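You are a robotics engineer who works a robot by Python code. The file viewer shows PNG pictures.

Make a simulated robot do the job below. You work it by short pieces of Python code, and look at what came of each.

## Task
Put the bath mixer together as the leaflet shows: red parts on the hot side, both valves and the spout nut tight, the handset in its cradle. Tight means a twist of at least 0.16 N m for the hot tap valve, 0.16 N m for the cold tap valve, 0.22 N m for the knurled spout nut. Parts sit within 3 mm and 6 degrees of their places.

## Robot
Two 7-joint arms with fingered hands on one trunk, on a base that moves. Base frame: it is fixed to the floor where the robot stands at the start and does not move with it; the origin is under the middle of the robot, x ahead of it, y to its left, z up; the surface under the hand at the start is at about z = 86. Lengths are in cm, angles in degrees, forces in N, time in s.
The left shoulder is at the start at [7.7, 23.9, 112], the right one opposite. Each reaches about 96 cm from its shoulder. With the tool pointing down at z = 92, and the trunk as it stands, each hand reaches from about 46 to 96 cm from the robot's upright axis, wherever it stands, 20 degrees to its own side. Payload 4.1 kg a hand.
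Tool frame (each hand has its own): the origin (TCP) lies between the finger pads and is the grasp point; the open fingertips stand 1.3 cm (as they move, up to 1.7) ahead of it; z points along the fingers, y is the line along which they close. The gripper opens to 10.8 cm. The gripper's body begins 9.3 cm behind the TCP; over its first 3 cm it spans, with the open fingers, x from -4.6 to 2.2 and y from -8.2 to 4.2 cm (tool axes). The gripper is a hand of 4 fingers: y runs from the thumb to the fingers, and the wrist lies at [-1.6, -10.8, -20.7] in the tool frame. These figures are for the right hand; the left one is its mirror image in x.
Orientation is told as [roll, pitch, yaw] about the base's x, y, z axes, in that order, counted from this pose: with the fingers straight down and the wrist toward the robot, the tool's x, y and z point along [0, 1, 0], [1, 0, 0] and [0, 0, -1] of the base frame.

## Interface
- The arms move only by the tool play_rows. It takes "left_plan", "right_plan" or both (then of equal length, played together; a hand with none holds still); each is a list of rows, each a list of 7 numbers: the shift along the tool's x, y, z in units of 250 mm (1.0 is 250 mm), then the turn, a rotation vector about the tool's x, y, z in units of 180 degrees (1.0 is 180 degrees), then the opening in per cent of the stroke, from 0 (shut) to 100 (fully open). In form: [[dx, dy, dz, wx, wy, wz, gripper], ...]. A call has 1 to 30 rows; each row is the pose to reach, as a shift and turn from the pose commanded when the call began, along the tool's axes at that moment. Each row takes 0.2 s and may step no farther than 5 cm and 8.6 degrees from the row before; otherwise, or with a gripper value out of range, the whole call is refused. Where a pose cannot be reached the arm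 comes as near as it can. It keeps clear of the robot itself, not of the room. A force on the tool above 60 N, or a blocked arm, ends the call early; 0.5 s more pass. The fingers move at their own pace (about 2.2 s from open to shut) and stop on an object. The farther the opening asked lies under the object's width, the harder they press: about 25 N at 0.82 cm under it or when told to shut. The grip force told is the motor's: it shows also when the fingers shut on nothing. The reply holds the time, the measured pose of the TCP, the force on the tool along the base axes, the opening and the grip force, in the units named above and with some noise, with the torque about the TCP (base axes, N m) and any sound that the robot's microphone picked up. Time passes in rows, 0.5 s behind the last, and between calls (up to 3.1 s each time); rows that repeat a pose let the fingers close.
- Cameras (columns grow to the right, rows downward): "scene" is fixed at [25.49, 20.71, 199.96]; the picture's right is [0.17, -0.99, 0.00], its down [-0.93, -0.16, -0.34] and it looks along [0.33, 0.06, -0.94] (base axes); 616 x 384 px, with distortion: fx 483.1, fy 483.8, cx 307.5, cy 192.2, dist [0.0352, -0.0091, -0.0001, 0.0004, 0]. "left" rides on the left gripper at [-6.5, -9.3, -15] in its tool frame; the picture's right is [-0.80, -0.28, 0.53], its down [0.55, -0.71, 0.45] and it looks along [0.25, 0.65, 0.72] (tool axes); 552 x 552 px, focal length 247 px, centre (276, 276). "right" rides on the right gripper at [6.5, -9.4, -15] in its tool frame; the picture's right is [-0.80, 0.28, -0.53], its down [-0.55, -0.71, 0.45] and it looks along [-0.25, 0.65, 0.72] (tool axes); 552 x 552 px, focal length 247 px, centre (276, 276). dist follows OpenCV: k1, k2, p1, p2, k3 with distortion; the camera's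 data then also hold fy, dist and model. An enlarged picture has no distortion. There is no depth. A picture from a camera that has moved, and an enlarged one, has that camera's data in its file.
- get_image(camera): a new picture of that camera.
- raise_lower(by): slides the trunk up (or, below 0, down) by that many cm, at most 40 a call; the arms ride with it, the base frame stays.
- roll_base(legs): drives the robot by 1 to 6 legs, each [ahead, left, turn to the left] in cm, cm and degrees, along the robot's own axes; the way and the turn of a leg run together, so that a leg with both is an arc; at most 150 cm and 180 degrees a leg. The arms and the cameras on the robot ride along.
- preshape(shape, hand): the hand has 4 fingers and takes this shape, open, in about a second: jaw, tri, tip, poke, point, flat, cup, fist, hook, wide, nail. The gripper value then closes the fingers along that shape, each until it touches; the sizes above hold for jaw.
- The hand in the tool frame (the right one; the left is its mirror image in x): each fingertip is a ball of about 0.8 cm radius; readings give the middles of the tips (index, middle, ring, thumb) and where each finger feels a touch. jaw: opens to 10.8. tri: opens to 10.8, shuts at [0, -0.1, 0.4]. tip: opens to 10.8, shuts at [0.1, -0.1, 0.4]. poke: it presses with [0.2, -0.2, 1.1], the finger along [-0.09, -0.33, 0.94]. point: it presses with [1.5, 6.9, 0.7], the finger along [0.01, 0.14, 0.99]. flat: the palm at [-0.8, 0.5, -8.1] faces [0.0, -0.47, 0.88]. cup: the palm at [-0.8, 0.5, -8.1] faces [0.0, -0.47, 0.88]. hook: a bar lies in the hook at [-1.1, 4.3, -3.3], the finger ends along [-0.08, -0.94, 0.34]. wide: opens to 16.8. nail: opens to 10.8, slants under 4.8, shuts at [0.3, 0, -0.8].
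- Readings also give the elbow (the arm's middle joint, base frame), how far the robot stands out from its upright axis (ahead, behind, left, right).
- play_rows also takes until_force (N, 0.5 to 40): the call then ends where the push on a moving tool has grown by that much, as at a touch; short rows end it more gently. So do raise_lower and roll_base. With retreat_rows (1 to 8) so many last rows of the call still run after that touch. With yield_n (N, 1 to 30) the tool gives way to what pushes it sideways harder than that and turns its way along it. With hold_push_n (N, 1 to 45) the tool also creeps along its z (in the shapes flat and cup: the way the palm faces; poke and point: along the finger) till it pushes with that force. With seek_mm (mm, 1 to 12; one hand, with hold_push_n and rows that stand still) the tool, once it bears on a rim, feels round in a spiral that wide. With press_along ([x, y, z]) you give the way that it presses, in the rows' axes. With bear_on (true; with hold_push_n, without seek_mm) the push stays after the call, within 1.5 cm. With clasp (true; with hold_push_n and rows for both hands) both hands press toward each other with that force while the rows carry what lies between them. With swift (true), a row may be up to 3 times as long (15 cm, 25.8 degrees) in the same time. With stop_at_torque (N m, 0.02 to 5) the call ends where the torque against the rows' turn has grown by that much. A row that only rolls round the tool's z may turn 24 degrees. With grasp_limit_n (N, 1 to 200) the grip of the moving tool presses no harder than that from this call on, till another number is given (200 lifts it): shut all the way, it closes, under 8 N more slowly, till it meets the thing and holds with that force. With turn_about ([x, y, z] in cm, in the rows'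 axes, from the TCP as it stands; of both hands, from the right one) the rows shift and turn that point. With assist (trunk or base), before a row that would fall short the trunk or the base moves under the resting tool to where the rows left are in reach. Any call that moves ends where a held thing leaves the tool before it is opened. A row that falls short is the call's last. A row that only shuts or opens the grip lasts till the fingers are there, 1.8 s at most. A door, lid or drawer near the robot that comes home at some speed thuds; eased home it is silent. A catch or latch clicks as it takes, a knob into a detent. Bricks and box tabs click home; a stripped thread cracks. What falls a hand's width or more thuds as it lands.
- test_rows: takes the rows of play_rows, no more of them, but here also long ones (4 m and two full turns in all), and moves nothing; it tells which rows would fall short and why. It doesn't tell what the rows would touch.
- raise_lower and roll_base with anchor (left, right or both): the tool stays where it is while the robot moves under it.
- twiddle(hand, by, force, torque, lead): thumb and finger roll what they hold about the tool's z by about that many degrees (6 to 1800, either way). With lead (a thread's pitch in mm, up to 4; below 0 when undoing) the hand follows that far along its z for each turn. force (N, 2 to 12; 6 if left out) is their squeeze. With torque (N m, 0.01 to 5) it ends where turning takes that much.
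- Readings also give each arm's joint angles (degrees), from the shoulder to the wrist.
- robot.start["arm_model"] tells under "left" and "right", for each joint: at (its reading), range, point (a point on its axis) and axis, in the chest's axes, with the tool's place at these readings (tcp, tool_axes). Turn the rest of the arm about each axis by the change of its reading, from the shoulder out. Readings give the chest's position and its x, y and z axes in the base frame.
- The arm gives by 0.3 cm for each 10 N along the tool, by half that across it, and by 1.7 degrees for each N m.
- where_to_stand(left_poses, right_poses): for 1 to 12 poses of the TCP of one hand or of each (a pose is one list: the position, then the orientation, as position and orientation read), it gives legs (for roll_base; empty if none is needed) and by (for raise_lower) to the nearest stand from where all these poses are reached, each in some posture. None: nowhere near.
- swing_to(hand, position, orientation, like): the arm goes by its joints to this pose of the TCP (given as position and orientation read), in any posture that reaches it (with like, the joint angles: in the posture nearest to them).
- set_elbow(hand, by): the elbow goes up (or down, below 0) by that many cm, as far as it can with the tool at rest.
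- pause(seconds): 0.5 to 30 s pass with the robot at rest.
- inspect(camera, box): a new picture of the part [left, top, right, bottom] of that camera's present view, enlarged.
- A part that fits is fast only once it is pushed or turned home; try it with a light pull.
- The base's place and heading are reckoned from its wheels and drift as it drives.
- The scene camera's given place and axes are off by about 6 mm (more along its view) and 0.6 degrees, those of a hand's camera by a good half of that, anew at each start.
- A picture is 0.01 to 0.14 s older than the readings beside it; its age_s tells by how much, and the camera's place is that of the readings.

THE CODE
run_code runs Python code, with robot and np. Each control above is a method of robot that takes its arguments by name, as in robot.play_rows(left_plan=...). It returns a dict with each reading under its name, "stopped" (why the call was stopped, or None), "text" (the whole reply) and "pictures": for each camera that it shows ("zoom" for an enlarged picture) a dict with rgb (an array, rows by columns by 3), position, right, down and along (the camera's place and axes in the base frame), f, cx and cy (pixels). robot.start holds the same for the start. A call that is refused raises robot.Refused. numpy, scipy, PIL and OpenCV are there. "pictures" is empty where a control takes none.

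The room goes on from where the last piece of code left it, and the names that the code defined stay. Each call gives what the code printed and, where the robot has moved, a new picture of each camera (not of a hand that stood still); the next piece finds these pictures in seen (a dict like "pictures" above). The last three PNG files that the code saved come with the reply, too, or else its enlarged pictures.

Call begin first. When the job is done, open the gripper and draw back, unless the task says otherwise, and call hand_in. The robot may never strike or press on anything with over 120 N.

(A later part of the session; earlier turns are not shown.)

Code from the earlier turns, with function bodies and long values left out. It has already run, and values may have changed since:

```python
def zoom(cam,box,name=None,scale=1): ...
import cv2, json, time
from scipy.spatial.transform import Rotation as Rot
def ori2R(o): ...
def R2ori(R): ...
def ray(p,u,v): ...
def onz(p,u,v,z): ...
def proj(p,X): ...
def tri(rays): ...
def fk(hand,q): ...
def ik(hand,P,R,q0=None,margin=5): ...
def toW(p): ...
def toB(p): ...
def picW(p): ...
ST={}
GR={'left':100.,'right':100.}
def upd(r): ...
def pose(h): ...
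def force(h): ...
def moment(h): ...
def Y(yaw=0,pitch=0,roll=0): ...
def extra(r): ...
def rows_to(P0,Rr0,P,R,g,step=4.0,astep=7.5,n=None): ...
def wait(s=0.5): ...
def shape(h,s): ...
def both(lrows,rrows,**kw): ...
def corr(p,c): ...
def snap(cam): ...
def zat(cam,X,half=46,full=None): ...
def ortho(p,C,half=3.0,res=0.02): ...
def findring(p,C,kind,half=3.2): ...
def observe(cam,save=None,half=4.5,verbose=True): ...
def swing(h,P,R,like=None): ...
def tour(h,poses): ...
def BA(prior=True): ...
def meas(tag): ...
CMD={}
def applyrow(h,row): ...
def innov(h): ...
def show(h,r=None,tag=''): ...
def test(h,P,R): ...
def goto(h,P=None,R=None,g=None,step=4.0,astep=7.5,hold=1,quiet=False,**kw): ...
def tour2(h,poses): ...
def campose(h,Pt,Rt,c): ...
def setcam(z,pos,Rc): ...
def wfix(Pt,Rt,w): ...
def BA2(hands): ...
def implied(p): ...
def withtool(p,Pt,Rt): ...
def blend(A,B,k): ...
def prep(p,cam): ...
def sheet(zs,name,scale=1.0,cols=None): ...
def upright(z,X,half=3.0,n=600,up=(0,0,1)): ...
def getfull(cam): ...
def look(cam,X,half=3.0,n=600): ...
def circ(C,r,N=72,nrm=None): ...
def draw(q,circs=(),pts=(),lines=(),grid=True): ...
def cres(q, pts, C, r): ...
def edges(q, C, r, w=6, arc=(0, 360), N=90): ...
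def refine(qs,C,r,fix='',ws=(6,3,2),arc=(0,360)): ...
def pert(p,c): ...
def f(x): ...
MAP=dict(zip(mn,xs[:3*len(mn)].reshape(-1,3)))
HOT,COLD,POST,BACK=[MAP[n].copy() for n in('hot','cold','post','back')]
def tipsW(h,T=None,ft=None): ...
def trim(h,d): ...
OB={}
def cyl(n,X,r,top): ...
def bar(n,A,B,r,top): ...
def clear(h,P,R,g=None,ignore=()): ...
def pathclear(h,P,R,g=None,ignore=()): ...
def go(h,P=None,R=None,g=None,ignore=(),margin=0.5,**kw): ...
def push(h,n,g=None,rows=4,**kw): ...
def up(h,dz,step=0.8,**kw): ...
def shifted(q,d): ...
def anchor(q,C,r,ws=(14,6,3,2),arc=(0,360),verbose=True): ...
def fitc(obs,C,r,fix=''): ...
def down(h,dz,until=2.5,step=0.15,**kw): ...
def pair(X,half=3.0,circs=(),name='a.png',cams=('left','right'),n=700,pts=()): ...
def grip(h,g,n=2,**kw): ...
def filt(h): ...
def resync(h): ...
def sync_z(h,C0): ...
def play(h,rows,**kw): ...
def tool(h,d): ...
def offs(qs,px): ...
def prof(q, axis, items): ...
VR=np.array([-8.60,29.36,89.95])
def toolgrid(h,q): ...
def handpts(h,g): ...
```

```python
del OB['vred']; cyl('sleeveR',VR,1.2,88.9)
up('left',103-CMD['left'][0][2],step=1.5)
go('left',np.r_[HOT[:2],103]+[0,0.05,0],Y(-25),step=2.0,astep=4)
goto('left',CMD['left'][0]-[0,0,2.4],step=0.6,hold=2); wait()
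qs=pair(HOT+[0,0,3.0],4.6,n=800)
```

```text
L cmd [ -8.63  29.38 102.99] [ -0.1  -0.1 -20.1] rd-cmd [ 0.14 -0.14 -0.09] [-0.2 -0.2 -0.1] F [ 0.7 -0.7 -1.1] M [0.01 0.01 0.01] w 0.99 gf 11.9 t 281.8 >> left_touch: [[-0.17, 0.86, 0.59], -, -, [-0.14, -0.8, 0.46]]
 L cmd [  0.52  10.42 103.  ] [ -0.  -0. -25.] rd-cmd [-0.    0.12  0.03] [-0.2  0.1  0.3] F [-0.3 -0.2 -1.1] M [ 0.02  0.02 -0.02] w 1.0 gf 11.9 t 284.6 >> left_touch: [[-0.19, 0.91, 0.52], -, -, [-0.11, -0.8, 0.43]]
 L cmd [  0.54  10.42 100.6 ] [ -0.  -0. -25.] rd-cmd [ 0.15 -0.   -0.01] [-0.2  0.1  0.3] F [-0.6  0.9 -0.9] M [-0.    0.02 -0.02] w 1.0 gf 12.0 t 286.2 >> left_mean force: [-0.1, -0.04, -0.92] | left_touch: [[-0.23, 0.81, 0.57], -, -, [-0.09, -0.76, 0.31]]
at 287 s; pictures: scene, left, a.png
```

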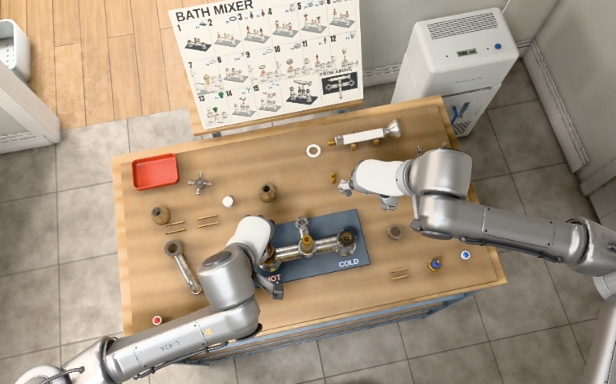

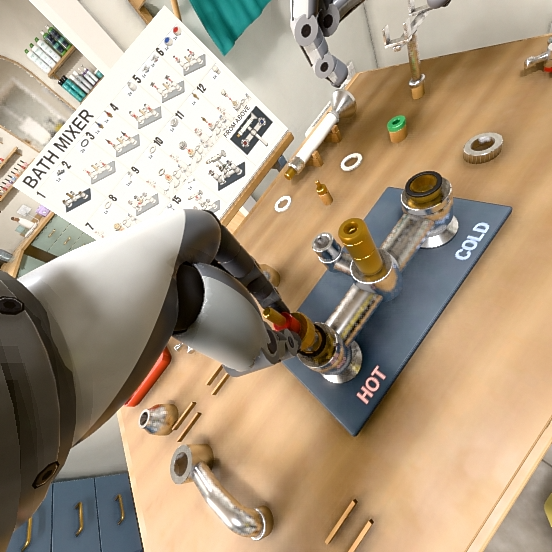

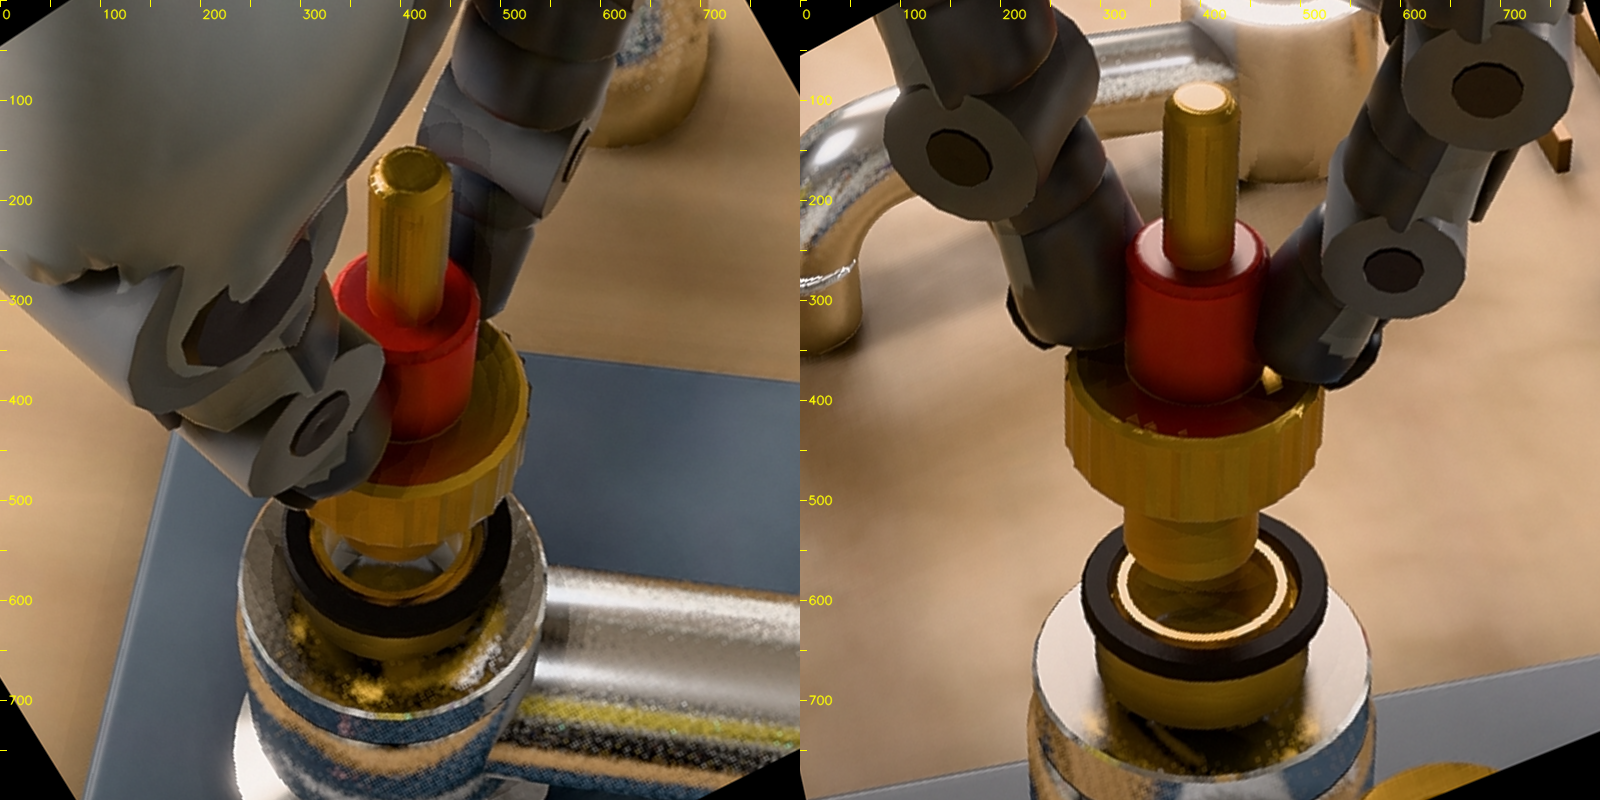

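```python
d=offs(qs,[5,-11]); print(d)
goto('left',CMD['left'][0]-d-[0,0,0.55],step=0.2,hold=2); wait()
qs=pair(HOT+[0,0,1.0],2.8,n=700)
```

```text
[-0.15 -0.08  0.  ]
 L cmd [  0.69  10.5  100.05] [ -0.  -0. -25.] rd-cmd [-0.01 -0.11 -0.05] [-0.2  0.1  0.3] F [-0.3  0.8 -1.5] M [-0.03 -0.01 -0.04] w 0.9 gf 12.6 t 287.9 >> left_mean force: [-0.08, -0.07, -0.91] | left_touch: [[-0.15, 0.79, 0.51], -, -, [-0.09, -0.8, 0.42]]
at 288 s; pictures: scene, left, a.png
```

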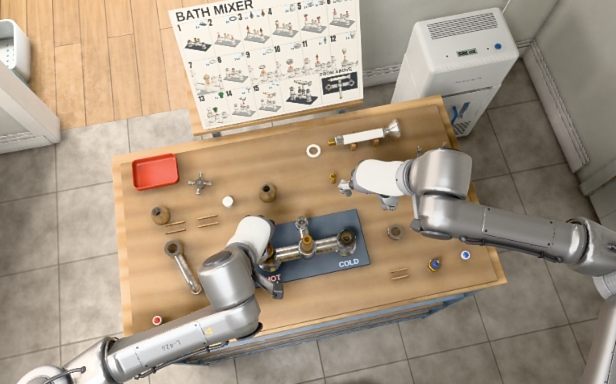

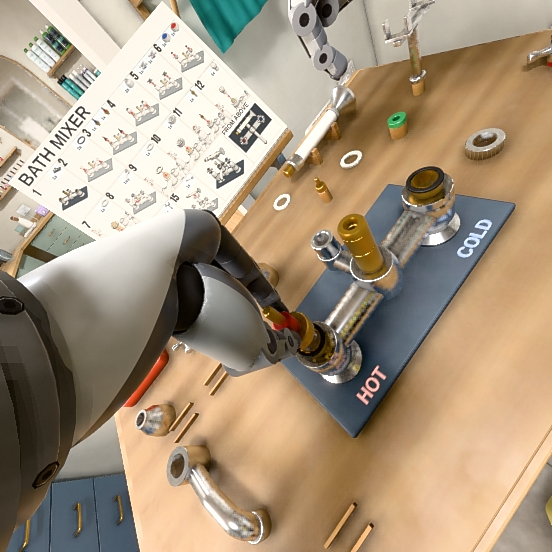

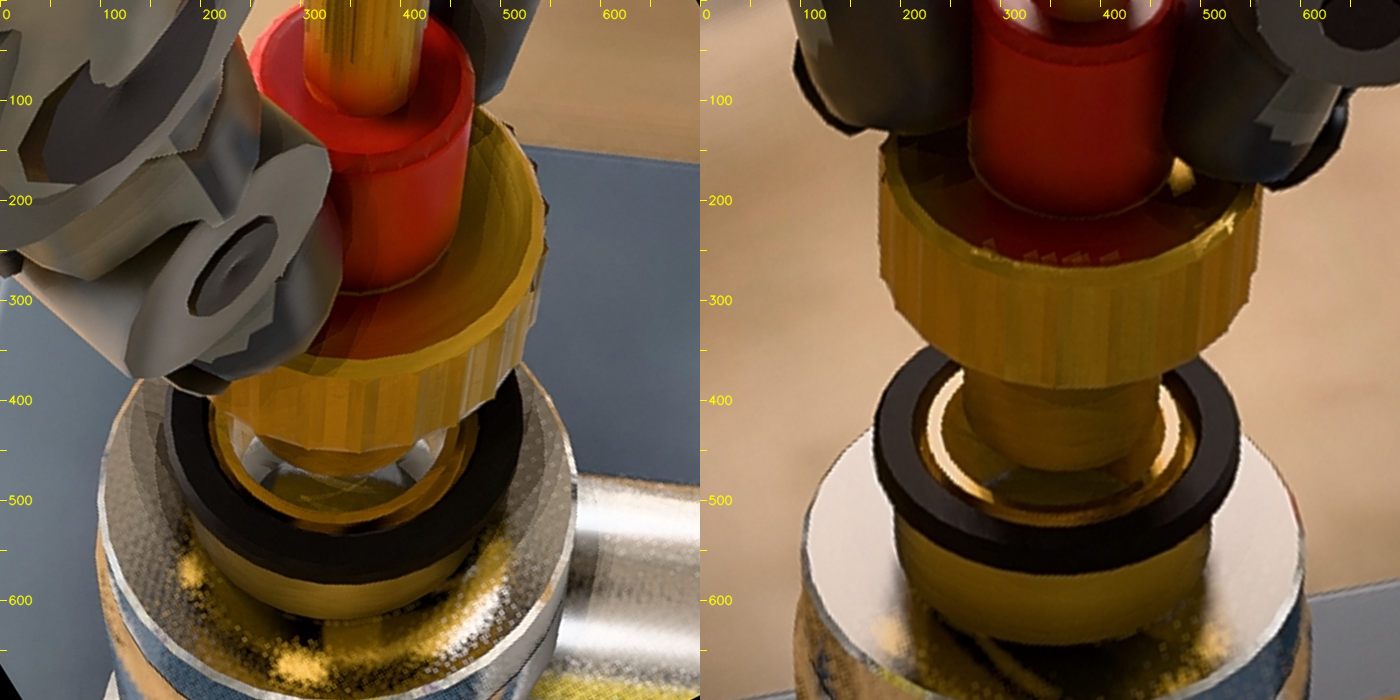

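```python
d=offs(qs,[6,6]); print(d)
goto('left',CMD['left'][0]-d-[0,0,0.1],hold=1,quiet=True)
down('left',1.8,step=0.1,until=3)
qs=pair(HOT+[0,0,1.5],3.6,n=700)
```

```text
[ 0.04 -0.04  0.  ]
down L cmd [ 0.65 10.54 98.96] [ -0.  -0. -25.] rd-cmd [0.1 0.  0. ] [-0.3  0.   0.3] F [-1.1  0.3  0. ] M [-0.02 -0.07  0.01] w 0.89 gf 12.4 t 292.0 >> left_touch: [[-0.14, 0.87, 0.67], -, -, [-0.01, -0.9, 0.29]] | stopped in row 13 (left hand): the force on the tool changed by as much as was asked; the commanded pose now lies on the row's line, as far along as the tool got
at 292 s; pictures: scene, left, a.png
```

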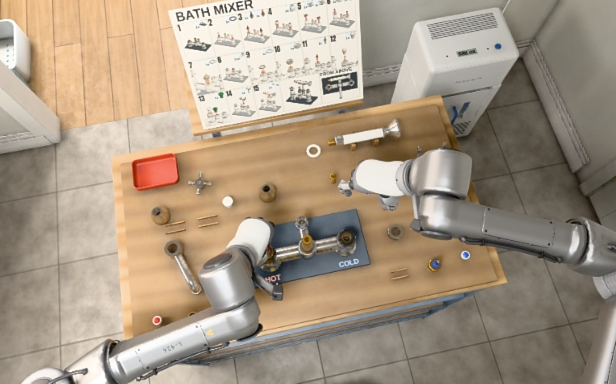

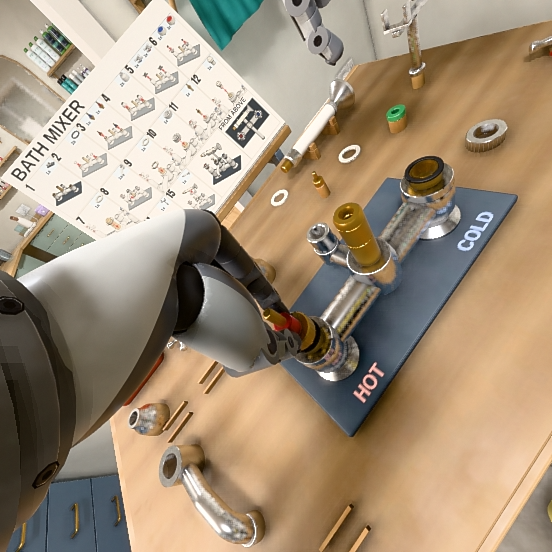

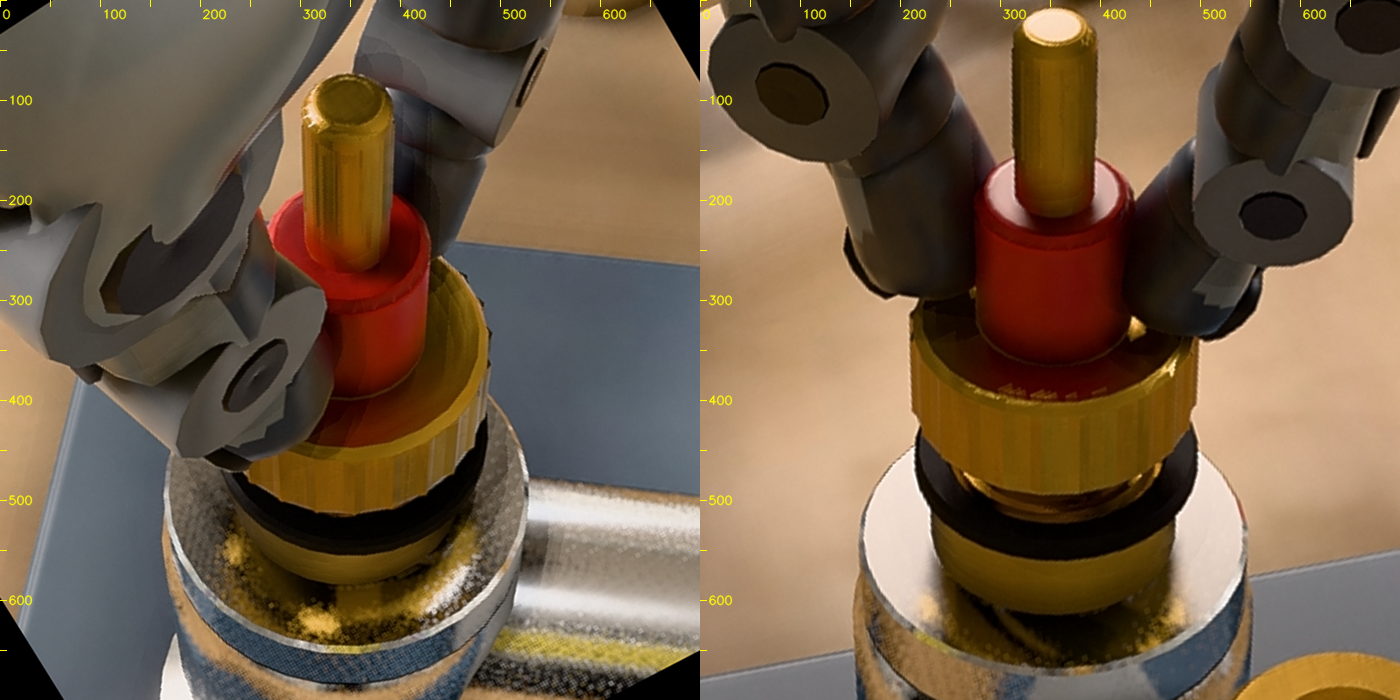

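```python
def twid(h,by,**kw):
    C0=[a.copy() for a in CMD[h]]
    r=upd(robot.twiddle(hand=h,by=by,**kw)); P,R=pose(h)
    if np.linalg.norm((P-C0[0])[:2])<0.35 and np.degrees(Rot.from_matrix(R@C0[1].T).magnitude())<1.2: sync_z(h,C0)
    else: resync(h)
    GR[h]=float(np.clip(ST[h+'_grip_width']/10.8*100,0,100))
    show(h,r,'twiddle'); return r
def vshift(qa,qb,box):
    a=cv2.cvtColor(qa['rgb'],cv2.COLOR_RGB2GRAY)[box[1]:box[3],box[0]:box[2]]; b=cv2.cvtColor(qb['rgb'],cv2.COLOR_RGB2GRAY)
    m=cv2.matchTemplate(b,a,cv2.TM_CCOEFF_NORMED); _,mx,_,loc=cv2.minMaxLoc(m)
    s=2*qa['half']/qa['rgb'].shape[0]
    return round((loc[0]-box[0])*s,3),round((loc[1]-box[1])*s/np.hypot(*qa['along'][:2]),3),round(mx,2)
q0=look('right',HOT+[0,0,2.3],3.6,700)
push('left',3,rows=4)
q1=look('right',HOT+[0,0,2.3],3.6,700)
r=twid('left',180,force=6,torque=0.1,lead=2)
q2=look('right',HOT+[0,0,2.3],3.6,700)
sheet([draw(q) for q in(q0,q1,q2)],'a.png',0.85)
print(vshift(q0,q1,(300,55,410,130)),vshift(q0,q2,(300,55,410,130)))
```

```text
push L cmd [ 0.65 10.54 98.94] [ -0.  -0. -25.] rd-cmd [ 0.09 -0.01  0.  ] [-0.2 -0.1  0.3] F [-0.8  2.   3.7] M [-0.02 -0.1  -0.02] w 0.9 gf 12.0 t 293.0 >> left_mean force: [-1.18, 1.67, 2.15] | left_touch: [[-0.17, 0.83, 0.71], -, -, [-0.14, -0.8, 0.25]]
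twiddle L cmd [ 0.27 10.12 98.71] [  0.   -0.1 155.2] rd-cmd [0. 0. 0.] [0. 0. 0.] F [ 0.7  0.5 -0.8] M [ 0.    0.   -0.02] w 1.66 gf 0.1 t 301.8 >> left_mean force: [-0.01, -0.34, 1.06] | left_touch: [[-0.08, 1.3, 1.11], -, -, -] | fingers rolled: 180.0 | strokes: 2
(0.021, np.float64(0.027), 1.0) (-0.597, np.float64(7.18), 0.57)
at 302 s; pictures: scene, left, a.png
```

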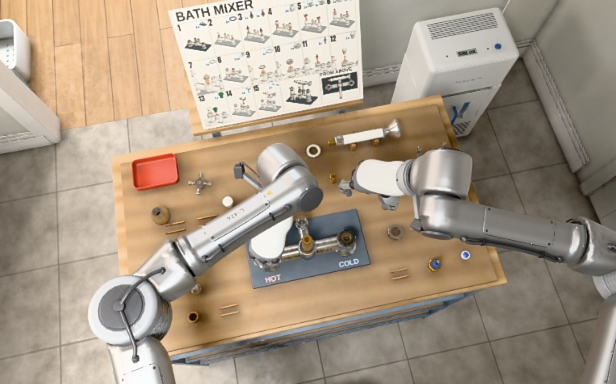

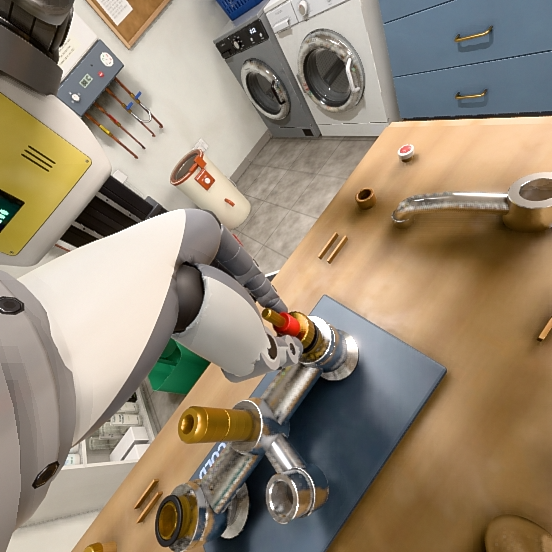

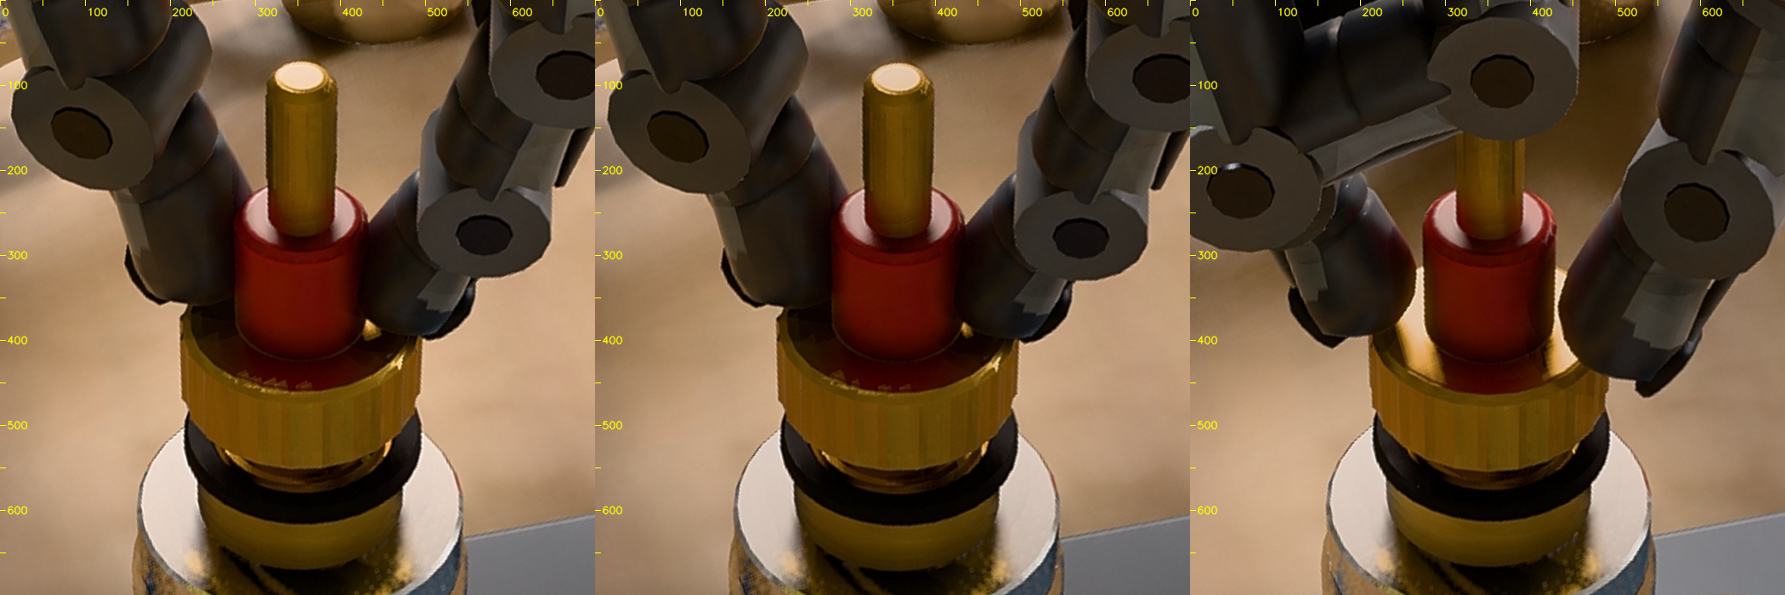

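```python
print(ST['left_joint angles'],toW(ST['left_elbow']),extra(r))
print(vshift(q0,q2,(240,590,470,690)),vshift(q0,q2,(280,500,420,565)))
go('right',[-2,-24,106],Y(50),hold=1)
grip('left',26)
def yawof(h): return R2ori(CMD[h][1])[2]
goto('left',[HOT[0],HOT[1],99.0],Y(155),hold=1)
def spin(h,deg,about=None,dz=0,g=None,astep=8.0,hold=1,quiet=False,**kw):
    # turn about the vertical through 'about'; deg>0 is anticlockwise from above
    P0,Rr0=[a.copy() for a in CMD[h]]; c=P0 if about is None else np.r_[about[:2],P0[2]]
    n=int(np.ceil(abs(deg)/astep)); g=GR[h] if g is None else g; rows=[]
    for i in range(1,n+1):
        Rz=Rot.from_euler('z',deg*i/n,degrees=True).as_matrix(); P=c+Rz@(P0-c)+[0,0,dz*i/n]
        w=Rr0.T@np.array([0,0,1.])*(deg*i/n)/180
        rows.append(list(Rr0.T@(P-P0)/25)+list(w)+[g])
    t=robot.test_rows(**{h+'_plan':[[float(x) for x in q] for q in rows]})['text']
    if 'every row' not in t: raise RuntimeError(t.split('\n')[0])
    r=play(h,rows+[rows[-1]]*hold,**kw)
    if not quiet or r['stopped']: show(h,r,'spin')
    return r
print([ (yw,clear('left',CMD['left'][0],Y(yw),26,ignore=('hot','body'))[0]) for yw in range(-200,61,20)])
spin('left',180,until_force=10)
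print(ST['left_joint angles'],toW(ST['left_elbow']),[s for s in ST['text'].split('\n') if 'allow' in s])
qs=pair(HOT+[0,0,2.3],3.6,n=700)
```

```text
[81.8, 31.1, -72.7, 82.7, 112.8, -114.8, -132.4] [-12.17  31.05 123.95] left_mean force: [-0.01, -0.34, 1.06] | left_touch: [[-0.08, 1.3, 1.11], -, -, -] | right_mean force: [0.03, -0.17, -0.07] | fingers rolled: 180.0 | strokes: 2
(-0.021, np.float64(-0.04), 0.95) (0.062, np.float64(0.027), 0.92)
 R cmd [ -1.99 -24.01 105.97] [ 0.  0. 50.] rd-cmd [ 0.13 -0.07 -0.15] [-0.1  0.2  0.1] F [-0.3  0.1 -0.7] M [ 0.    0.01 -0.03] w 6.47 gf 0.1 t 304.0 
grip L cmd [ 0.27 10.12 98.71] [  0.   -0.1 155.2] rd-cmd [-0.09  0.07  0.08] [ 0.1 -0.  -0. ] F [0.4 0.5 1.2] M [0. 0. 0.] w 2.61 gf 0.1 t 305.7 >> left_mean force: [0.0, 0.09, 0.14]
 L cmd [ 0.52 10.36 99.  ] [  0.   0. 155.] rd-cmd [ 0.02 -0.04  0.13] [ 0.1 -0.   0.1] F [ 0.2 -0.3  0.2] M [0.01 0.02 0.01] w 2.61 gf 0.1 t 306.6 
[(-200, (5.02, 'post', 'ring')), (-180, (4.69, 'post', 'ring')), (-160, (4.13, 'post', 'ring')), (-140, (3.4, 'post', 'ring')), (-120, (3.47, 'post', 'ring')), (-100, (3.57, 'post', 'index2')), (-80, (3.28, 'post', 'index2')), (-60, (3.74, 'post', 'index2')), (-40, (4.77, 'post', 'index2')), (-20, (6.04, 'post', 'index1')), (0, (7.22, 'post', 'index')), (20, (6.38, 'post', 'thumb1')), (40, (5.07, 'post', 'thumb2')), (60, (3.71, 'post', 'thumb2'))]
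spin L cmd [ 0.52 10.36 99.  ] [  0.   0. -25.] rd-cmd [0.05 0.22 0.12] [-0.5 -0.3  0.1] F [-0.6  0.3  0. ] M [ 0.01 -0.01  0.02] w 2.62 gf 0.1 t 311.6 
[72.2, 59.2, -83.6, 127.5, 40.8, -60.4, 73.4] [-20.83  48.56 124.48] ["left joints allow a turn about the tool's z of: [230.0, -100.0]"]
at 312 s; pictures: scene, right, left, a.png
```

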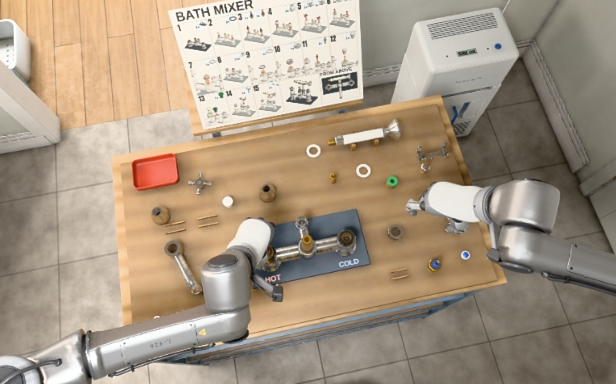

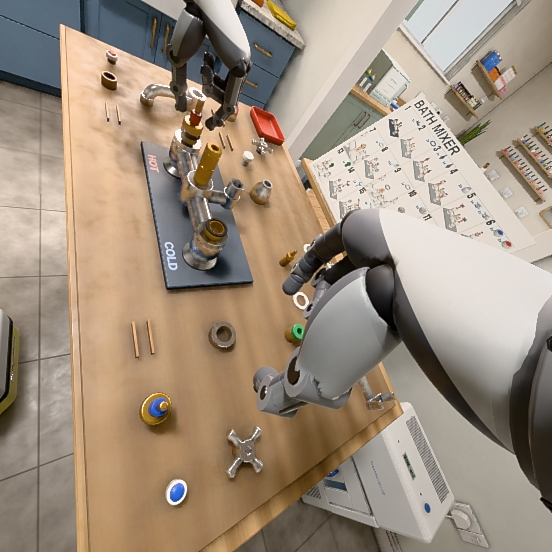

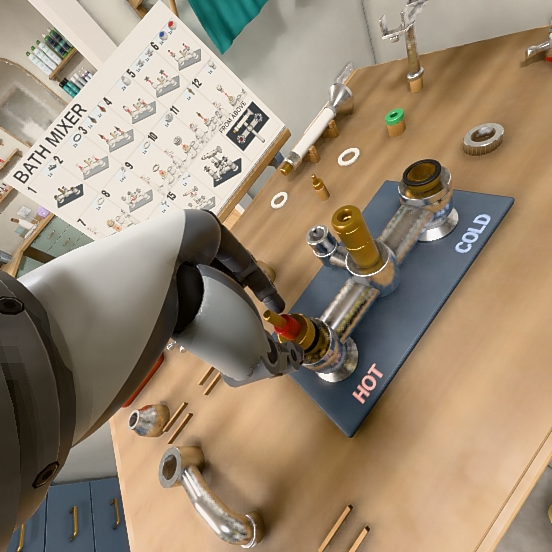

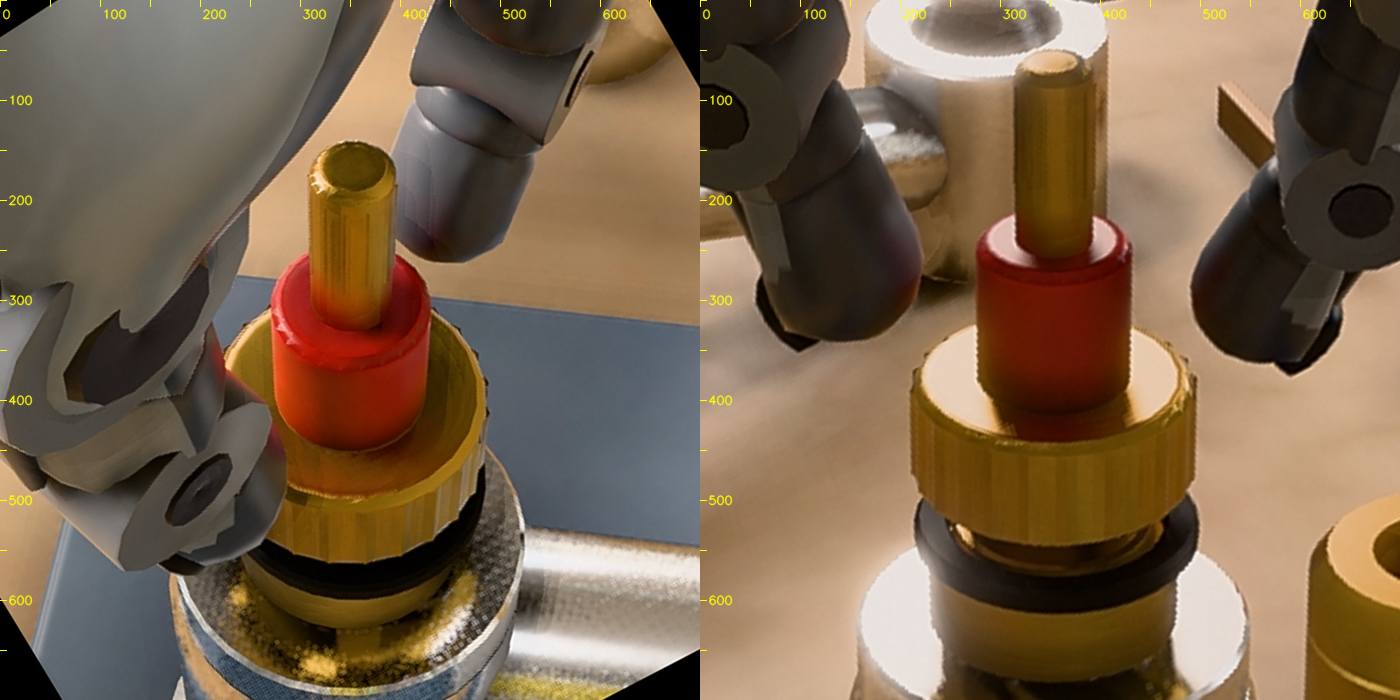

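```python
def mixer_check(which=('cold','post','back')):
    for n in which:
        q=look('scene',MAP[n],2.5,500); r0={'cold':0.917,'hot':0.917,'post':0.577,'back':0.95}[n]
        C,_,e=refine([q],MAP[n],r0,fix='zr',ws=(5,3,2)); print('  scene',n,(C-MAP[n])[:2].round(3).tolist(),round(e,4))
mixer_check()
PC={'left':np.array([-0.12,0,0]),'right':np.array([0.12,0,0])}
goto('left',np.r_[HOT[:2],98.9]-tool('left',PC['left']),hold=1,quiet=True)
grip('left',0,n=2,grasp_limit_n=8)
q0=look('right',HOT+[0,0,2.3],3.6,700)
r=twid('left',120,force=6,lead=1.5)
q2=look('right',HOT+[0,0,2.3],3.6,700)
sheet([draw(q) for q in(q0,q2)],'a.png')
print(vshift(q0,q2,(240,590,470,690)),vshift(q0,q2,(280,500,420,560)))
```

```text
scene cold [-0.008, 0.004] 0.0044
  scene post [-0.006, -0.002] 0.0025
  scene back [0.012, 0.002] 0.0086
grip L cmd [ 0.57 10.47 98.9 ] [  0.   0. -25.] rd-cmd [ 0.03  0.08 -0.02] [-0.3  0.   0.1] F [2.5 0.  0.8] M [-0.   -0.01  0.03] w 1.17 gf 8.5 t 313.9 >> left_mean force: [0.77, 0.44, 0.16] | left_touch: [[-0.08, 0.82, 0.45], -, -, [-0.11, -0.85, 0.36]]
twiddle L cmd [ 0.81 10.09 99.02] [   0.3   -0.1 -145. ] rd-cmd [0. 0. 0.] [0. 0. 0.] F [-0.9  0.   0.7] M [-0.04  0.01  0.01] w 1.88 gf 0.1 t 322.2 >> left_mean force: [0.44, -0.48, 0.15] | fingers rolled: 120.0 | strokes: 2
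(-0.01, np.float64(-0.012), 0.98) (0.0, np.float64(0.036), 0.96)
at 322 s; pictures: scene, left, a.png
```

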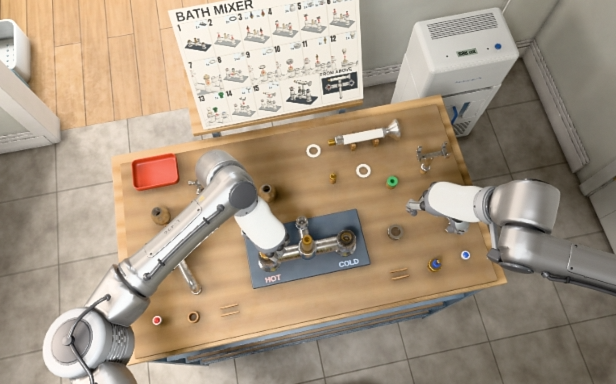

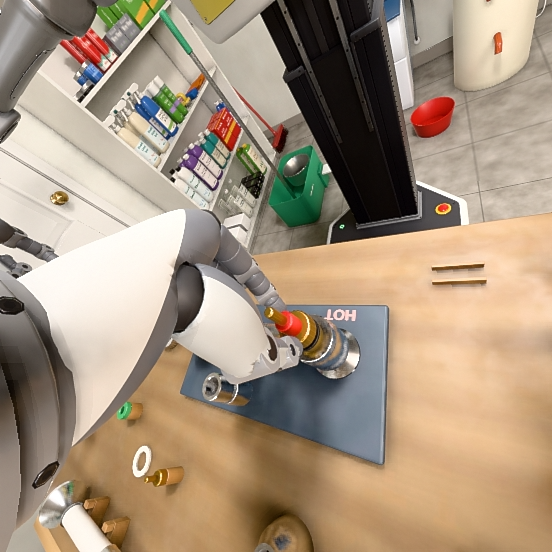

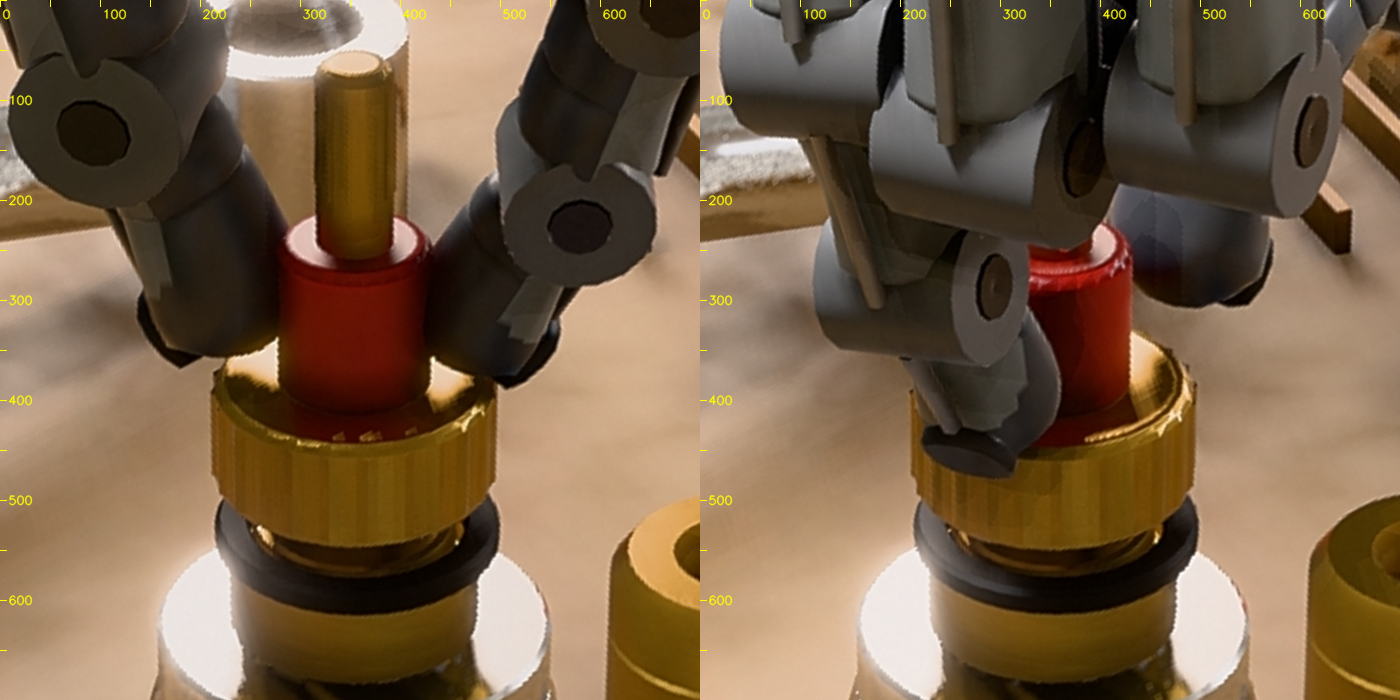

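```python
def wrap(a,c=0): return (a-c+180)%360-180+c
def centre_on(h,axis,z,c=-60):
    yw=yawof(h); R=Y(yw)
    return goto(h,np.r_[axis[:2],z]-R@PC[h],R,hold=1,quiet=True)
def stroke(h,axis,z,y0,y1,gopen=26,limit=10,torque=0.1,pitch=0.15,astep=8.0):
    c=(y0+y1)/2
    if GR[h]<gopen-1: grip(h,gopen,n=1)
    centre_on(h,axis,z)
    d=y0-wrap(yawof(h),c)
    if abs(d)>1:
        r=spin(h,d,about=axis,quiet=True,until_force=10)
        if r['stopped']: return r
    centre_on(h,axis,z)
    grip(h,0,n=2,grasp_limit_n=limit)
    return spin(h,y1-y0,about=axis,dz=-pitch*abs(y1-y0)/360,stop_at_torque=torque,astep=astep,hold=2)
GR['left']=17
z=98.82
for k in range(3):
    r=stroke('left',HOT,z,25,-155); z-=0.075
    if r['stopped']: break
q3=look('right',HOT+[0,0,2.3],3.6,700)
sheet([draw(q) for q in(q0,q3)],'a.png')
print(vshift(q0,q3,(240,620,470,690)),vshift(q0,q3,(280,500,420,552)))
```

```text
grip L cmd [ 0.81 10.09 99.02] [   0.3   -0.1 -145. ] rd-cmd [0.   0.01 0.  ] [-0.1  0.1  0. ] F [0.4 0.4 0.2] M [ 0.01  0.01 -0.02] w 2.65 gf 0.0 t 322.8 >> left_mean force: [0.32, 0.16, -0.19]
grip L cmd [ 0.47 10.47 98.82] [ 0.  0. 25.] rd-cmd [0.08 0.04 0.01] [ 0.2 -0.1 -0.4] F [0.7 1.7 0.5] M [ 0.03 -0.06 -0.02] w 1.14 gf 9.9 t 330.1 >> left_mean force: [0.01, 0.69, 0.12] | left_touch: [[-0.11, 0.78, 0.61], -, -, [-0.04, -0.99, 0.29]]
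spin L cmd [ 0.57 10.25 98.74] [   0.    0. -155.] rd-cmd [-0.05 -0.25  0.03] [-0.   0.3 -0.2] F [-0.3 -4.3  0.7] M [-0.07  0.03 -0.01] w 0.94 gf 9.7 t 335.6 >> left_mean force: [2.31, -4.87, 1.02] | left_touch: [[-0.25, 0.79, 0.56], -, -, [-0.09, -0.84, 0.28]]
grip L cmd [ 0.57 10.25 98.74] [   0.    0. -155.] rd-cmd [ 0.06 -0.07 -0.03] [-0.1  0.4 -0.4] F [-0.9  0.4  0.3] M [-0.02  0.02 -0.02] w 2.7 gf 0.1 t 337.7 >> left_mean force: [0.64, -0.81, 0.16]
grip L cmd [ 0.47 10.47 98.74] [ 0.  0. 25.] rd-cmd [ 0.17  0.15 -0.  ] [-0.  -0.2  0.1] F [1.3 0.9 0.6] M [ 0.02 -0.07  0.04] w 1.13 gf 10.0 t 345.1 >> left_mean force: [0.51, 0.4, 0.49] | left_touch: [[-0.23, 0.72, 0.65], -, -, [-0.16, -0.84, 0.31]]
spin L cmd [ 0.57 10.25 98.67] [   0.    0. -155.] rd-cmd [ 0.04 -0.12  0.  ] [-0.2  0.4  0. ] F [-0.6 -4.4  0.1] M [-0.07  0.03  0.02] w 1.11 gf 9.9 t 350.6 >> left_mean force: [0.86, -4.13, -0.05] | left_touch: [[-0.2, 0.82, 0.71], -, -, [-0.13, -0.78, 0.25]]
grip L cmd [ 0.57 10.25 98.67] [   0.    0. -155.] rd-cmd [-0.08 -0.08  0.05] [-0.2  0.4  0. ] F [ 0.4 -0.4  0.3] M [ 0.01 -0.01  0.  ] w 2.97 gf 0.1 t 352.7 >> left_mean force: [0.47, -0.66, -0.22]
grip L cmd [ 0.47 10.47 98.67] [ 0.  0. 25.] rd-cmd [ 0.06 -0.07 -0.05] [ 0.4 -0.4 -0.1] F [1.3 1.5 0. ] M [-0.01 -0.03 -0.01] w 0.86 gf 10.3 t 360.5 >> left_mean force: [0.28, 0.58, 0.18] | left_touch: [[-0.09, 0.79, 0.63], -, -, [-0.09, -0.9, 0.4]]
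spin L cmd [ 0.57 10.25 98.59] [   0.    0. -155.] rd-cmd [-0.04 -0.11 -0.06] [ 0.   0.2 -0.2] F [ 1.1 -5.2  0.2] M [-0.01  0.01  0.07] w 0.93 gf 9.9 t 366.0 >> left_mean force: [1.07, -3.35, -0.02] | left_touch: [[-0.02, 0.75, 0.43], -, -, [0.06, -0.81, 0.28]]
(-0.072, np.float64(-0.012), 0.96) (-0.113, np.float64(0.296), 0.96)
at 366 s; pictures: scene, left, a.png
```

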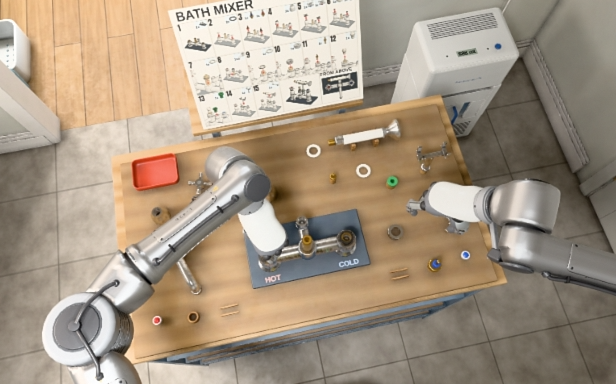

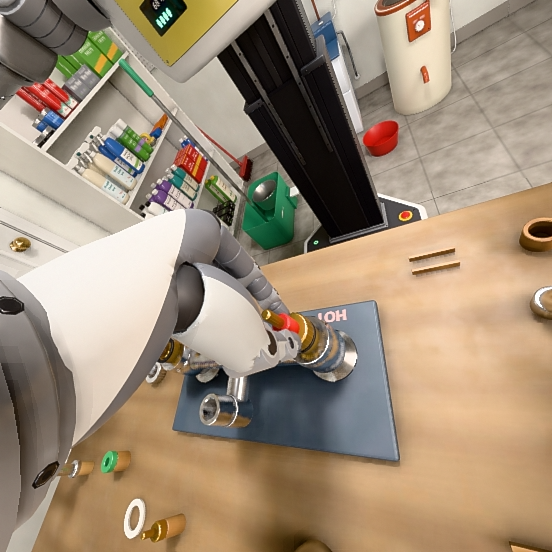

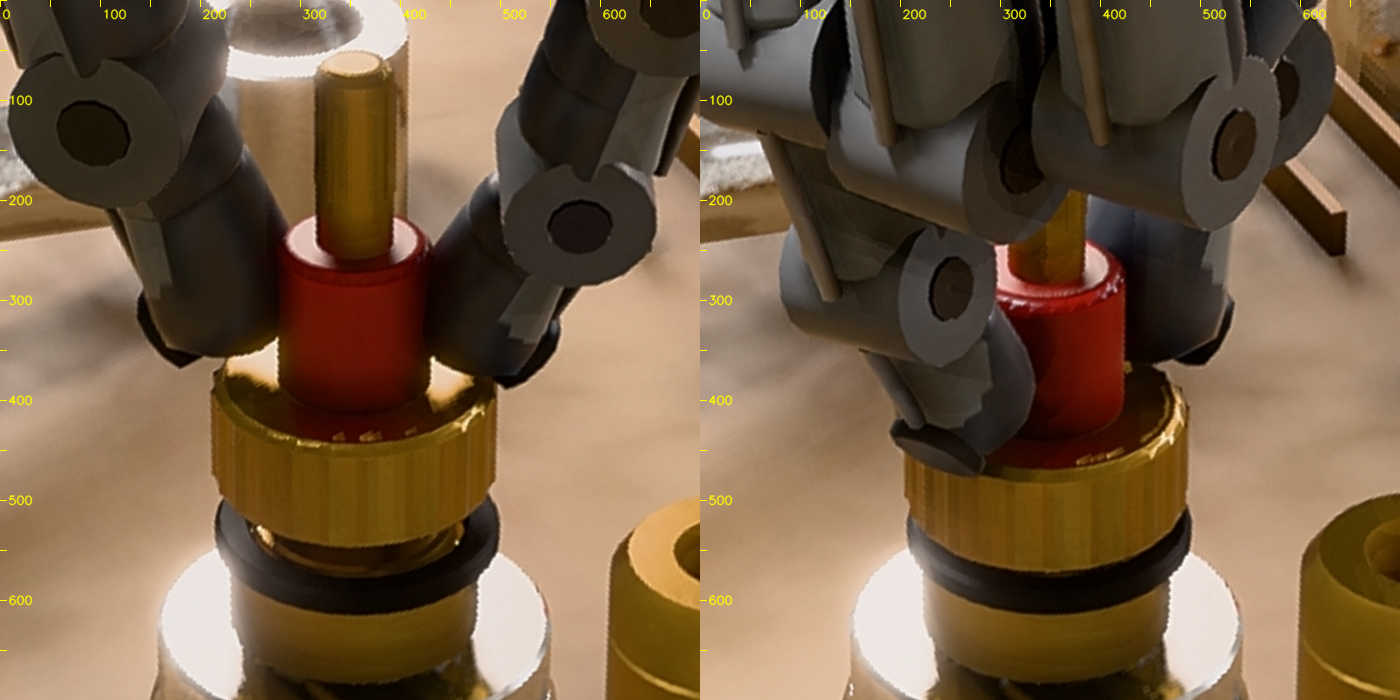

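```python
z=98.58
for k in range(4):
    r=stroke('left',HOT,z,25,-155,pitch=0.17); z-=0.085
    q3=look('right',HOT+[0,0,2.3],3.6,700); print(vshift(q0,q3,(240,620,470,690)),vshift(q0,q3,(280,500,420,545)))
    if r['stopped']: break
sheet([draw(q) for q in(q0,q3)],'a.png')
```

```text
grip L cmd [ 0.57 10.25 98.59] [   0.    0. -155.] rd-cmd [-0.12  0.08  0.05] [ 0.   0.2 -0.2] F [ 0.   0.  -1.4] M [ 0.01 -0.    0.02] w 2.79 gf 0.0 t 368.1 >> left_mean force: [0.42, -0.65, -0.14]
grip L cmd [ 0.47 10.47 98.58] [ 0.  0. 25.] rd-cmd [ 0.05 -0.   -0.01] [ 0.2 -0.  -0.2] F [2.3 1.  1.1] M [-0.03 -0.02  0.  ] w 1.14 gf 10.1 t 375.9 >> left_mean force: [0.81, 0.64, 0.24] | left_touch: [[-0.11, 0.73, 0.62], -, -, [0.04, -0.88, 0.24]]
spin L cmd [ 0.57 10.25 98.5 ] [   0.    0. -155.] rd-cmd [-0.13 -0.11 -0.05] [ 0.1  0.3 -0.2] F [ 1.8 -5.6  1.9] M [0. 0. 0.] w 1.15 gf 10.7 t 381.5 >> left_mean force: [1.64, -5.17, 1.68] | left_touch: [[-0.25, 0.72, 0.53], -, -, [-0.19, -0.89, 0.22]]
(-0.062, np.float64(0.0), 0.97) (-0.062, np.float64(0.379), 0.83)
grip L cmd [ 0.57 10.25 98.5 ] [   0.    0. -155.] rd-cmd [-0.2  -0.21  0.09] [-0.2  0.6 -0.6] F [-0.  -0.1 -0.1] M [ 0.02 -0.02  0.  ] w 2.85 gf 0.2 t 384.1 >> left_mean force: [0.65, -0.26, 0.09]
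grip L cmd [ 0.47 10.47 98.5 ] [ 0.  0. 25.] rd-cmd [ 0.03  0.05 -0.08] [-0.  -0.2 -0.3] F [2.4 2.1 0.6] M [ 0.03 -0.04  0.03] w 0.95 gf 10.3 t 392.1 >> left_mean force: [0.5, 1.09, 0.47] | left_touch: [[-0.24, 0.75, 0.69], -, -, [-0.14, -1.03, 0.33]]
spin L cmd [ 0.57 10.25 98.41] [   0.    0. -155.] rd-cmd [ 0.07 -0.33  0.14] [-0.2  0.2 -0.2] F [ 2.6 -8.8  0.3] M [-0.04 -0.01  0.05] w 0.94 gf 9.4 t 398.8 >> left_mean force: [4.68, -6.08, 0.65] | left_touch: [[-0.14, 0.7, 0.46], -, -, [-0.15, -0.87, 0.29]]
(-0.103, np.float64(-0.024), 0.96) (-0.082, np.float64(0.414), 0.88)
grip L cmd [ 0.57 10.25 98.41] [   0.    0. -155.] rd-cmd [ 0.09 -0.47  0.1 ] [-0.7  0.6 -0.4] F [ 0.8 -0.3 -0.1] M [-0.03  0.02  0.02] w 2.99 gf 0.1 t 401.8 >> left_mean force: [1.01, -0.11, 0.02]
grip L cmd [ 0.47 10.47 98.41] [ 0.  0. 25.] rd-cmd [ 0.16 -0.01  0.06] [ 0.1 -0.2 -0.1] F [ 1.2 -0.3  0.6] M [ 0.   -0.04 -0.02] w 1.02 gf 9.9 t 409.5 >> left_mean force: [0.42, 0.54, 0.28] | left_touch: [[-0.08, 0.8, 0.57], -, -, [0.0, -0.86, 0.3]]
spin L cmd [ 0.57 10.25 98.33] [   0.    0. -155.] rd-cmd [ 0.04 -0.37  0.08] [-0.6 -0.2  0.1] F [ 0.7 -8.6  1.6] M [-0.07  0.03  0.08] w 1.2 gf 10.1 t 416.6 >> left_mean force: [4.34, -7.06, 1.92] | left_touch: [[-0.18, 0.87, 0.69], -, -, [-0.16, -0.84, 0.27]]
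(-0.103, np.float64(-0.012), 0.96) (-0.093, np.float64(0.426), 0.85)
grip L cmd [ 0.57 10.25 98.33] [   0.    0. -155.] rd-cmd [ 0.09 -0.65  0.26] [-1.2  0.1  0.3] F [ 0.7 -0.7 -0.8] M [-0.01  0.01  0.02] w 2.99 gf 0.0 t 419.6 >> left_mean force: [-0.22, -0.24, -0.04]
grip L cmd [ 0.47 10.47 98.33] [ 0.  0. 25.] rd-cmd [-0.02  0.16  0.12] [ 0.4 -0.2 -0.1] F [1.4 2.3 1.3] M [ 0.02 -0.02  0.01] w 0.95 gf 10.0 t 427.5 >> left_mean force: [0.35, 0.56, 0.75] | left_touch: [[-0.04, 0.95, 0.67], -, -, [0.03, -0.94, 0.27]]
spin L cmd [ 0.99 10.14 98.43] [   1.    -0.3 -104. ] rd-cmd [0. 0. 0.] [0. 0. 0.] F [ 2.3 -2.2  0. ] M [-0.02 -0.05  0.05] w 0.47 gf 9.9 t 432.0 >> stopped in row 18 (left hand): the held thing left the tool; the commanded pose is now the measured one
(-1.337, np.float64(-0.675), 0.75) (-1.224, np.float64(0.782), 0.91)
at 432 s; pictures: scene, left, a.png
```

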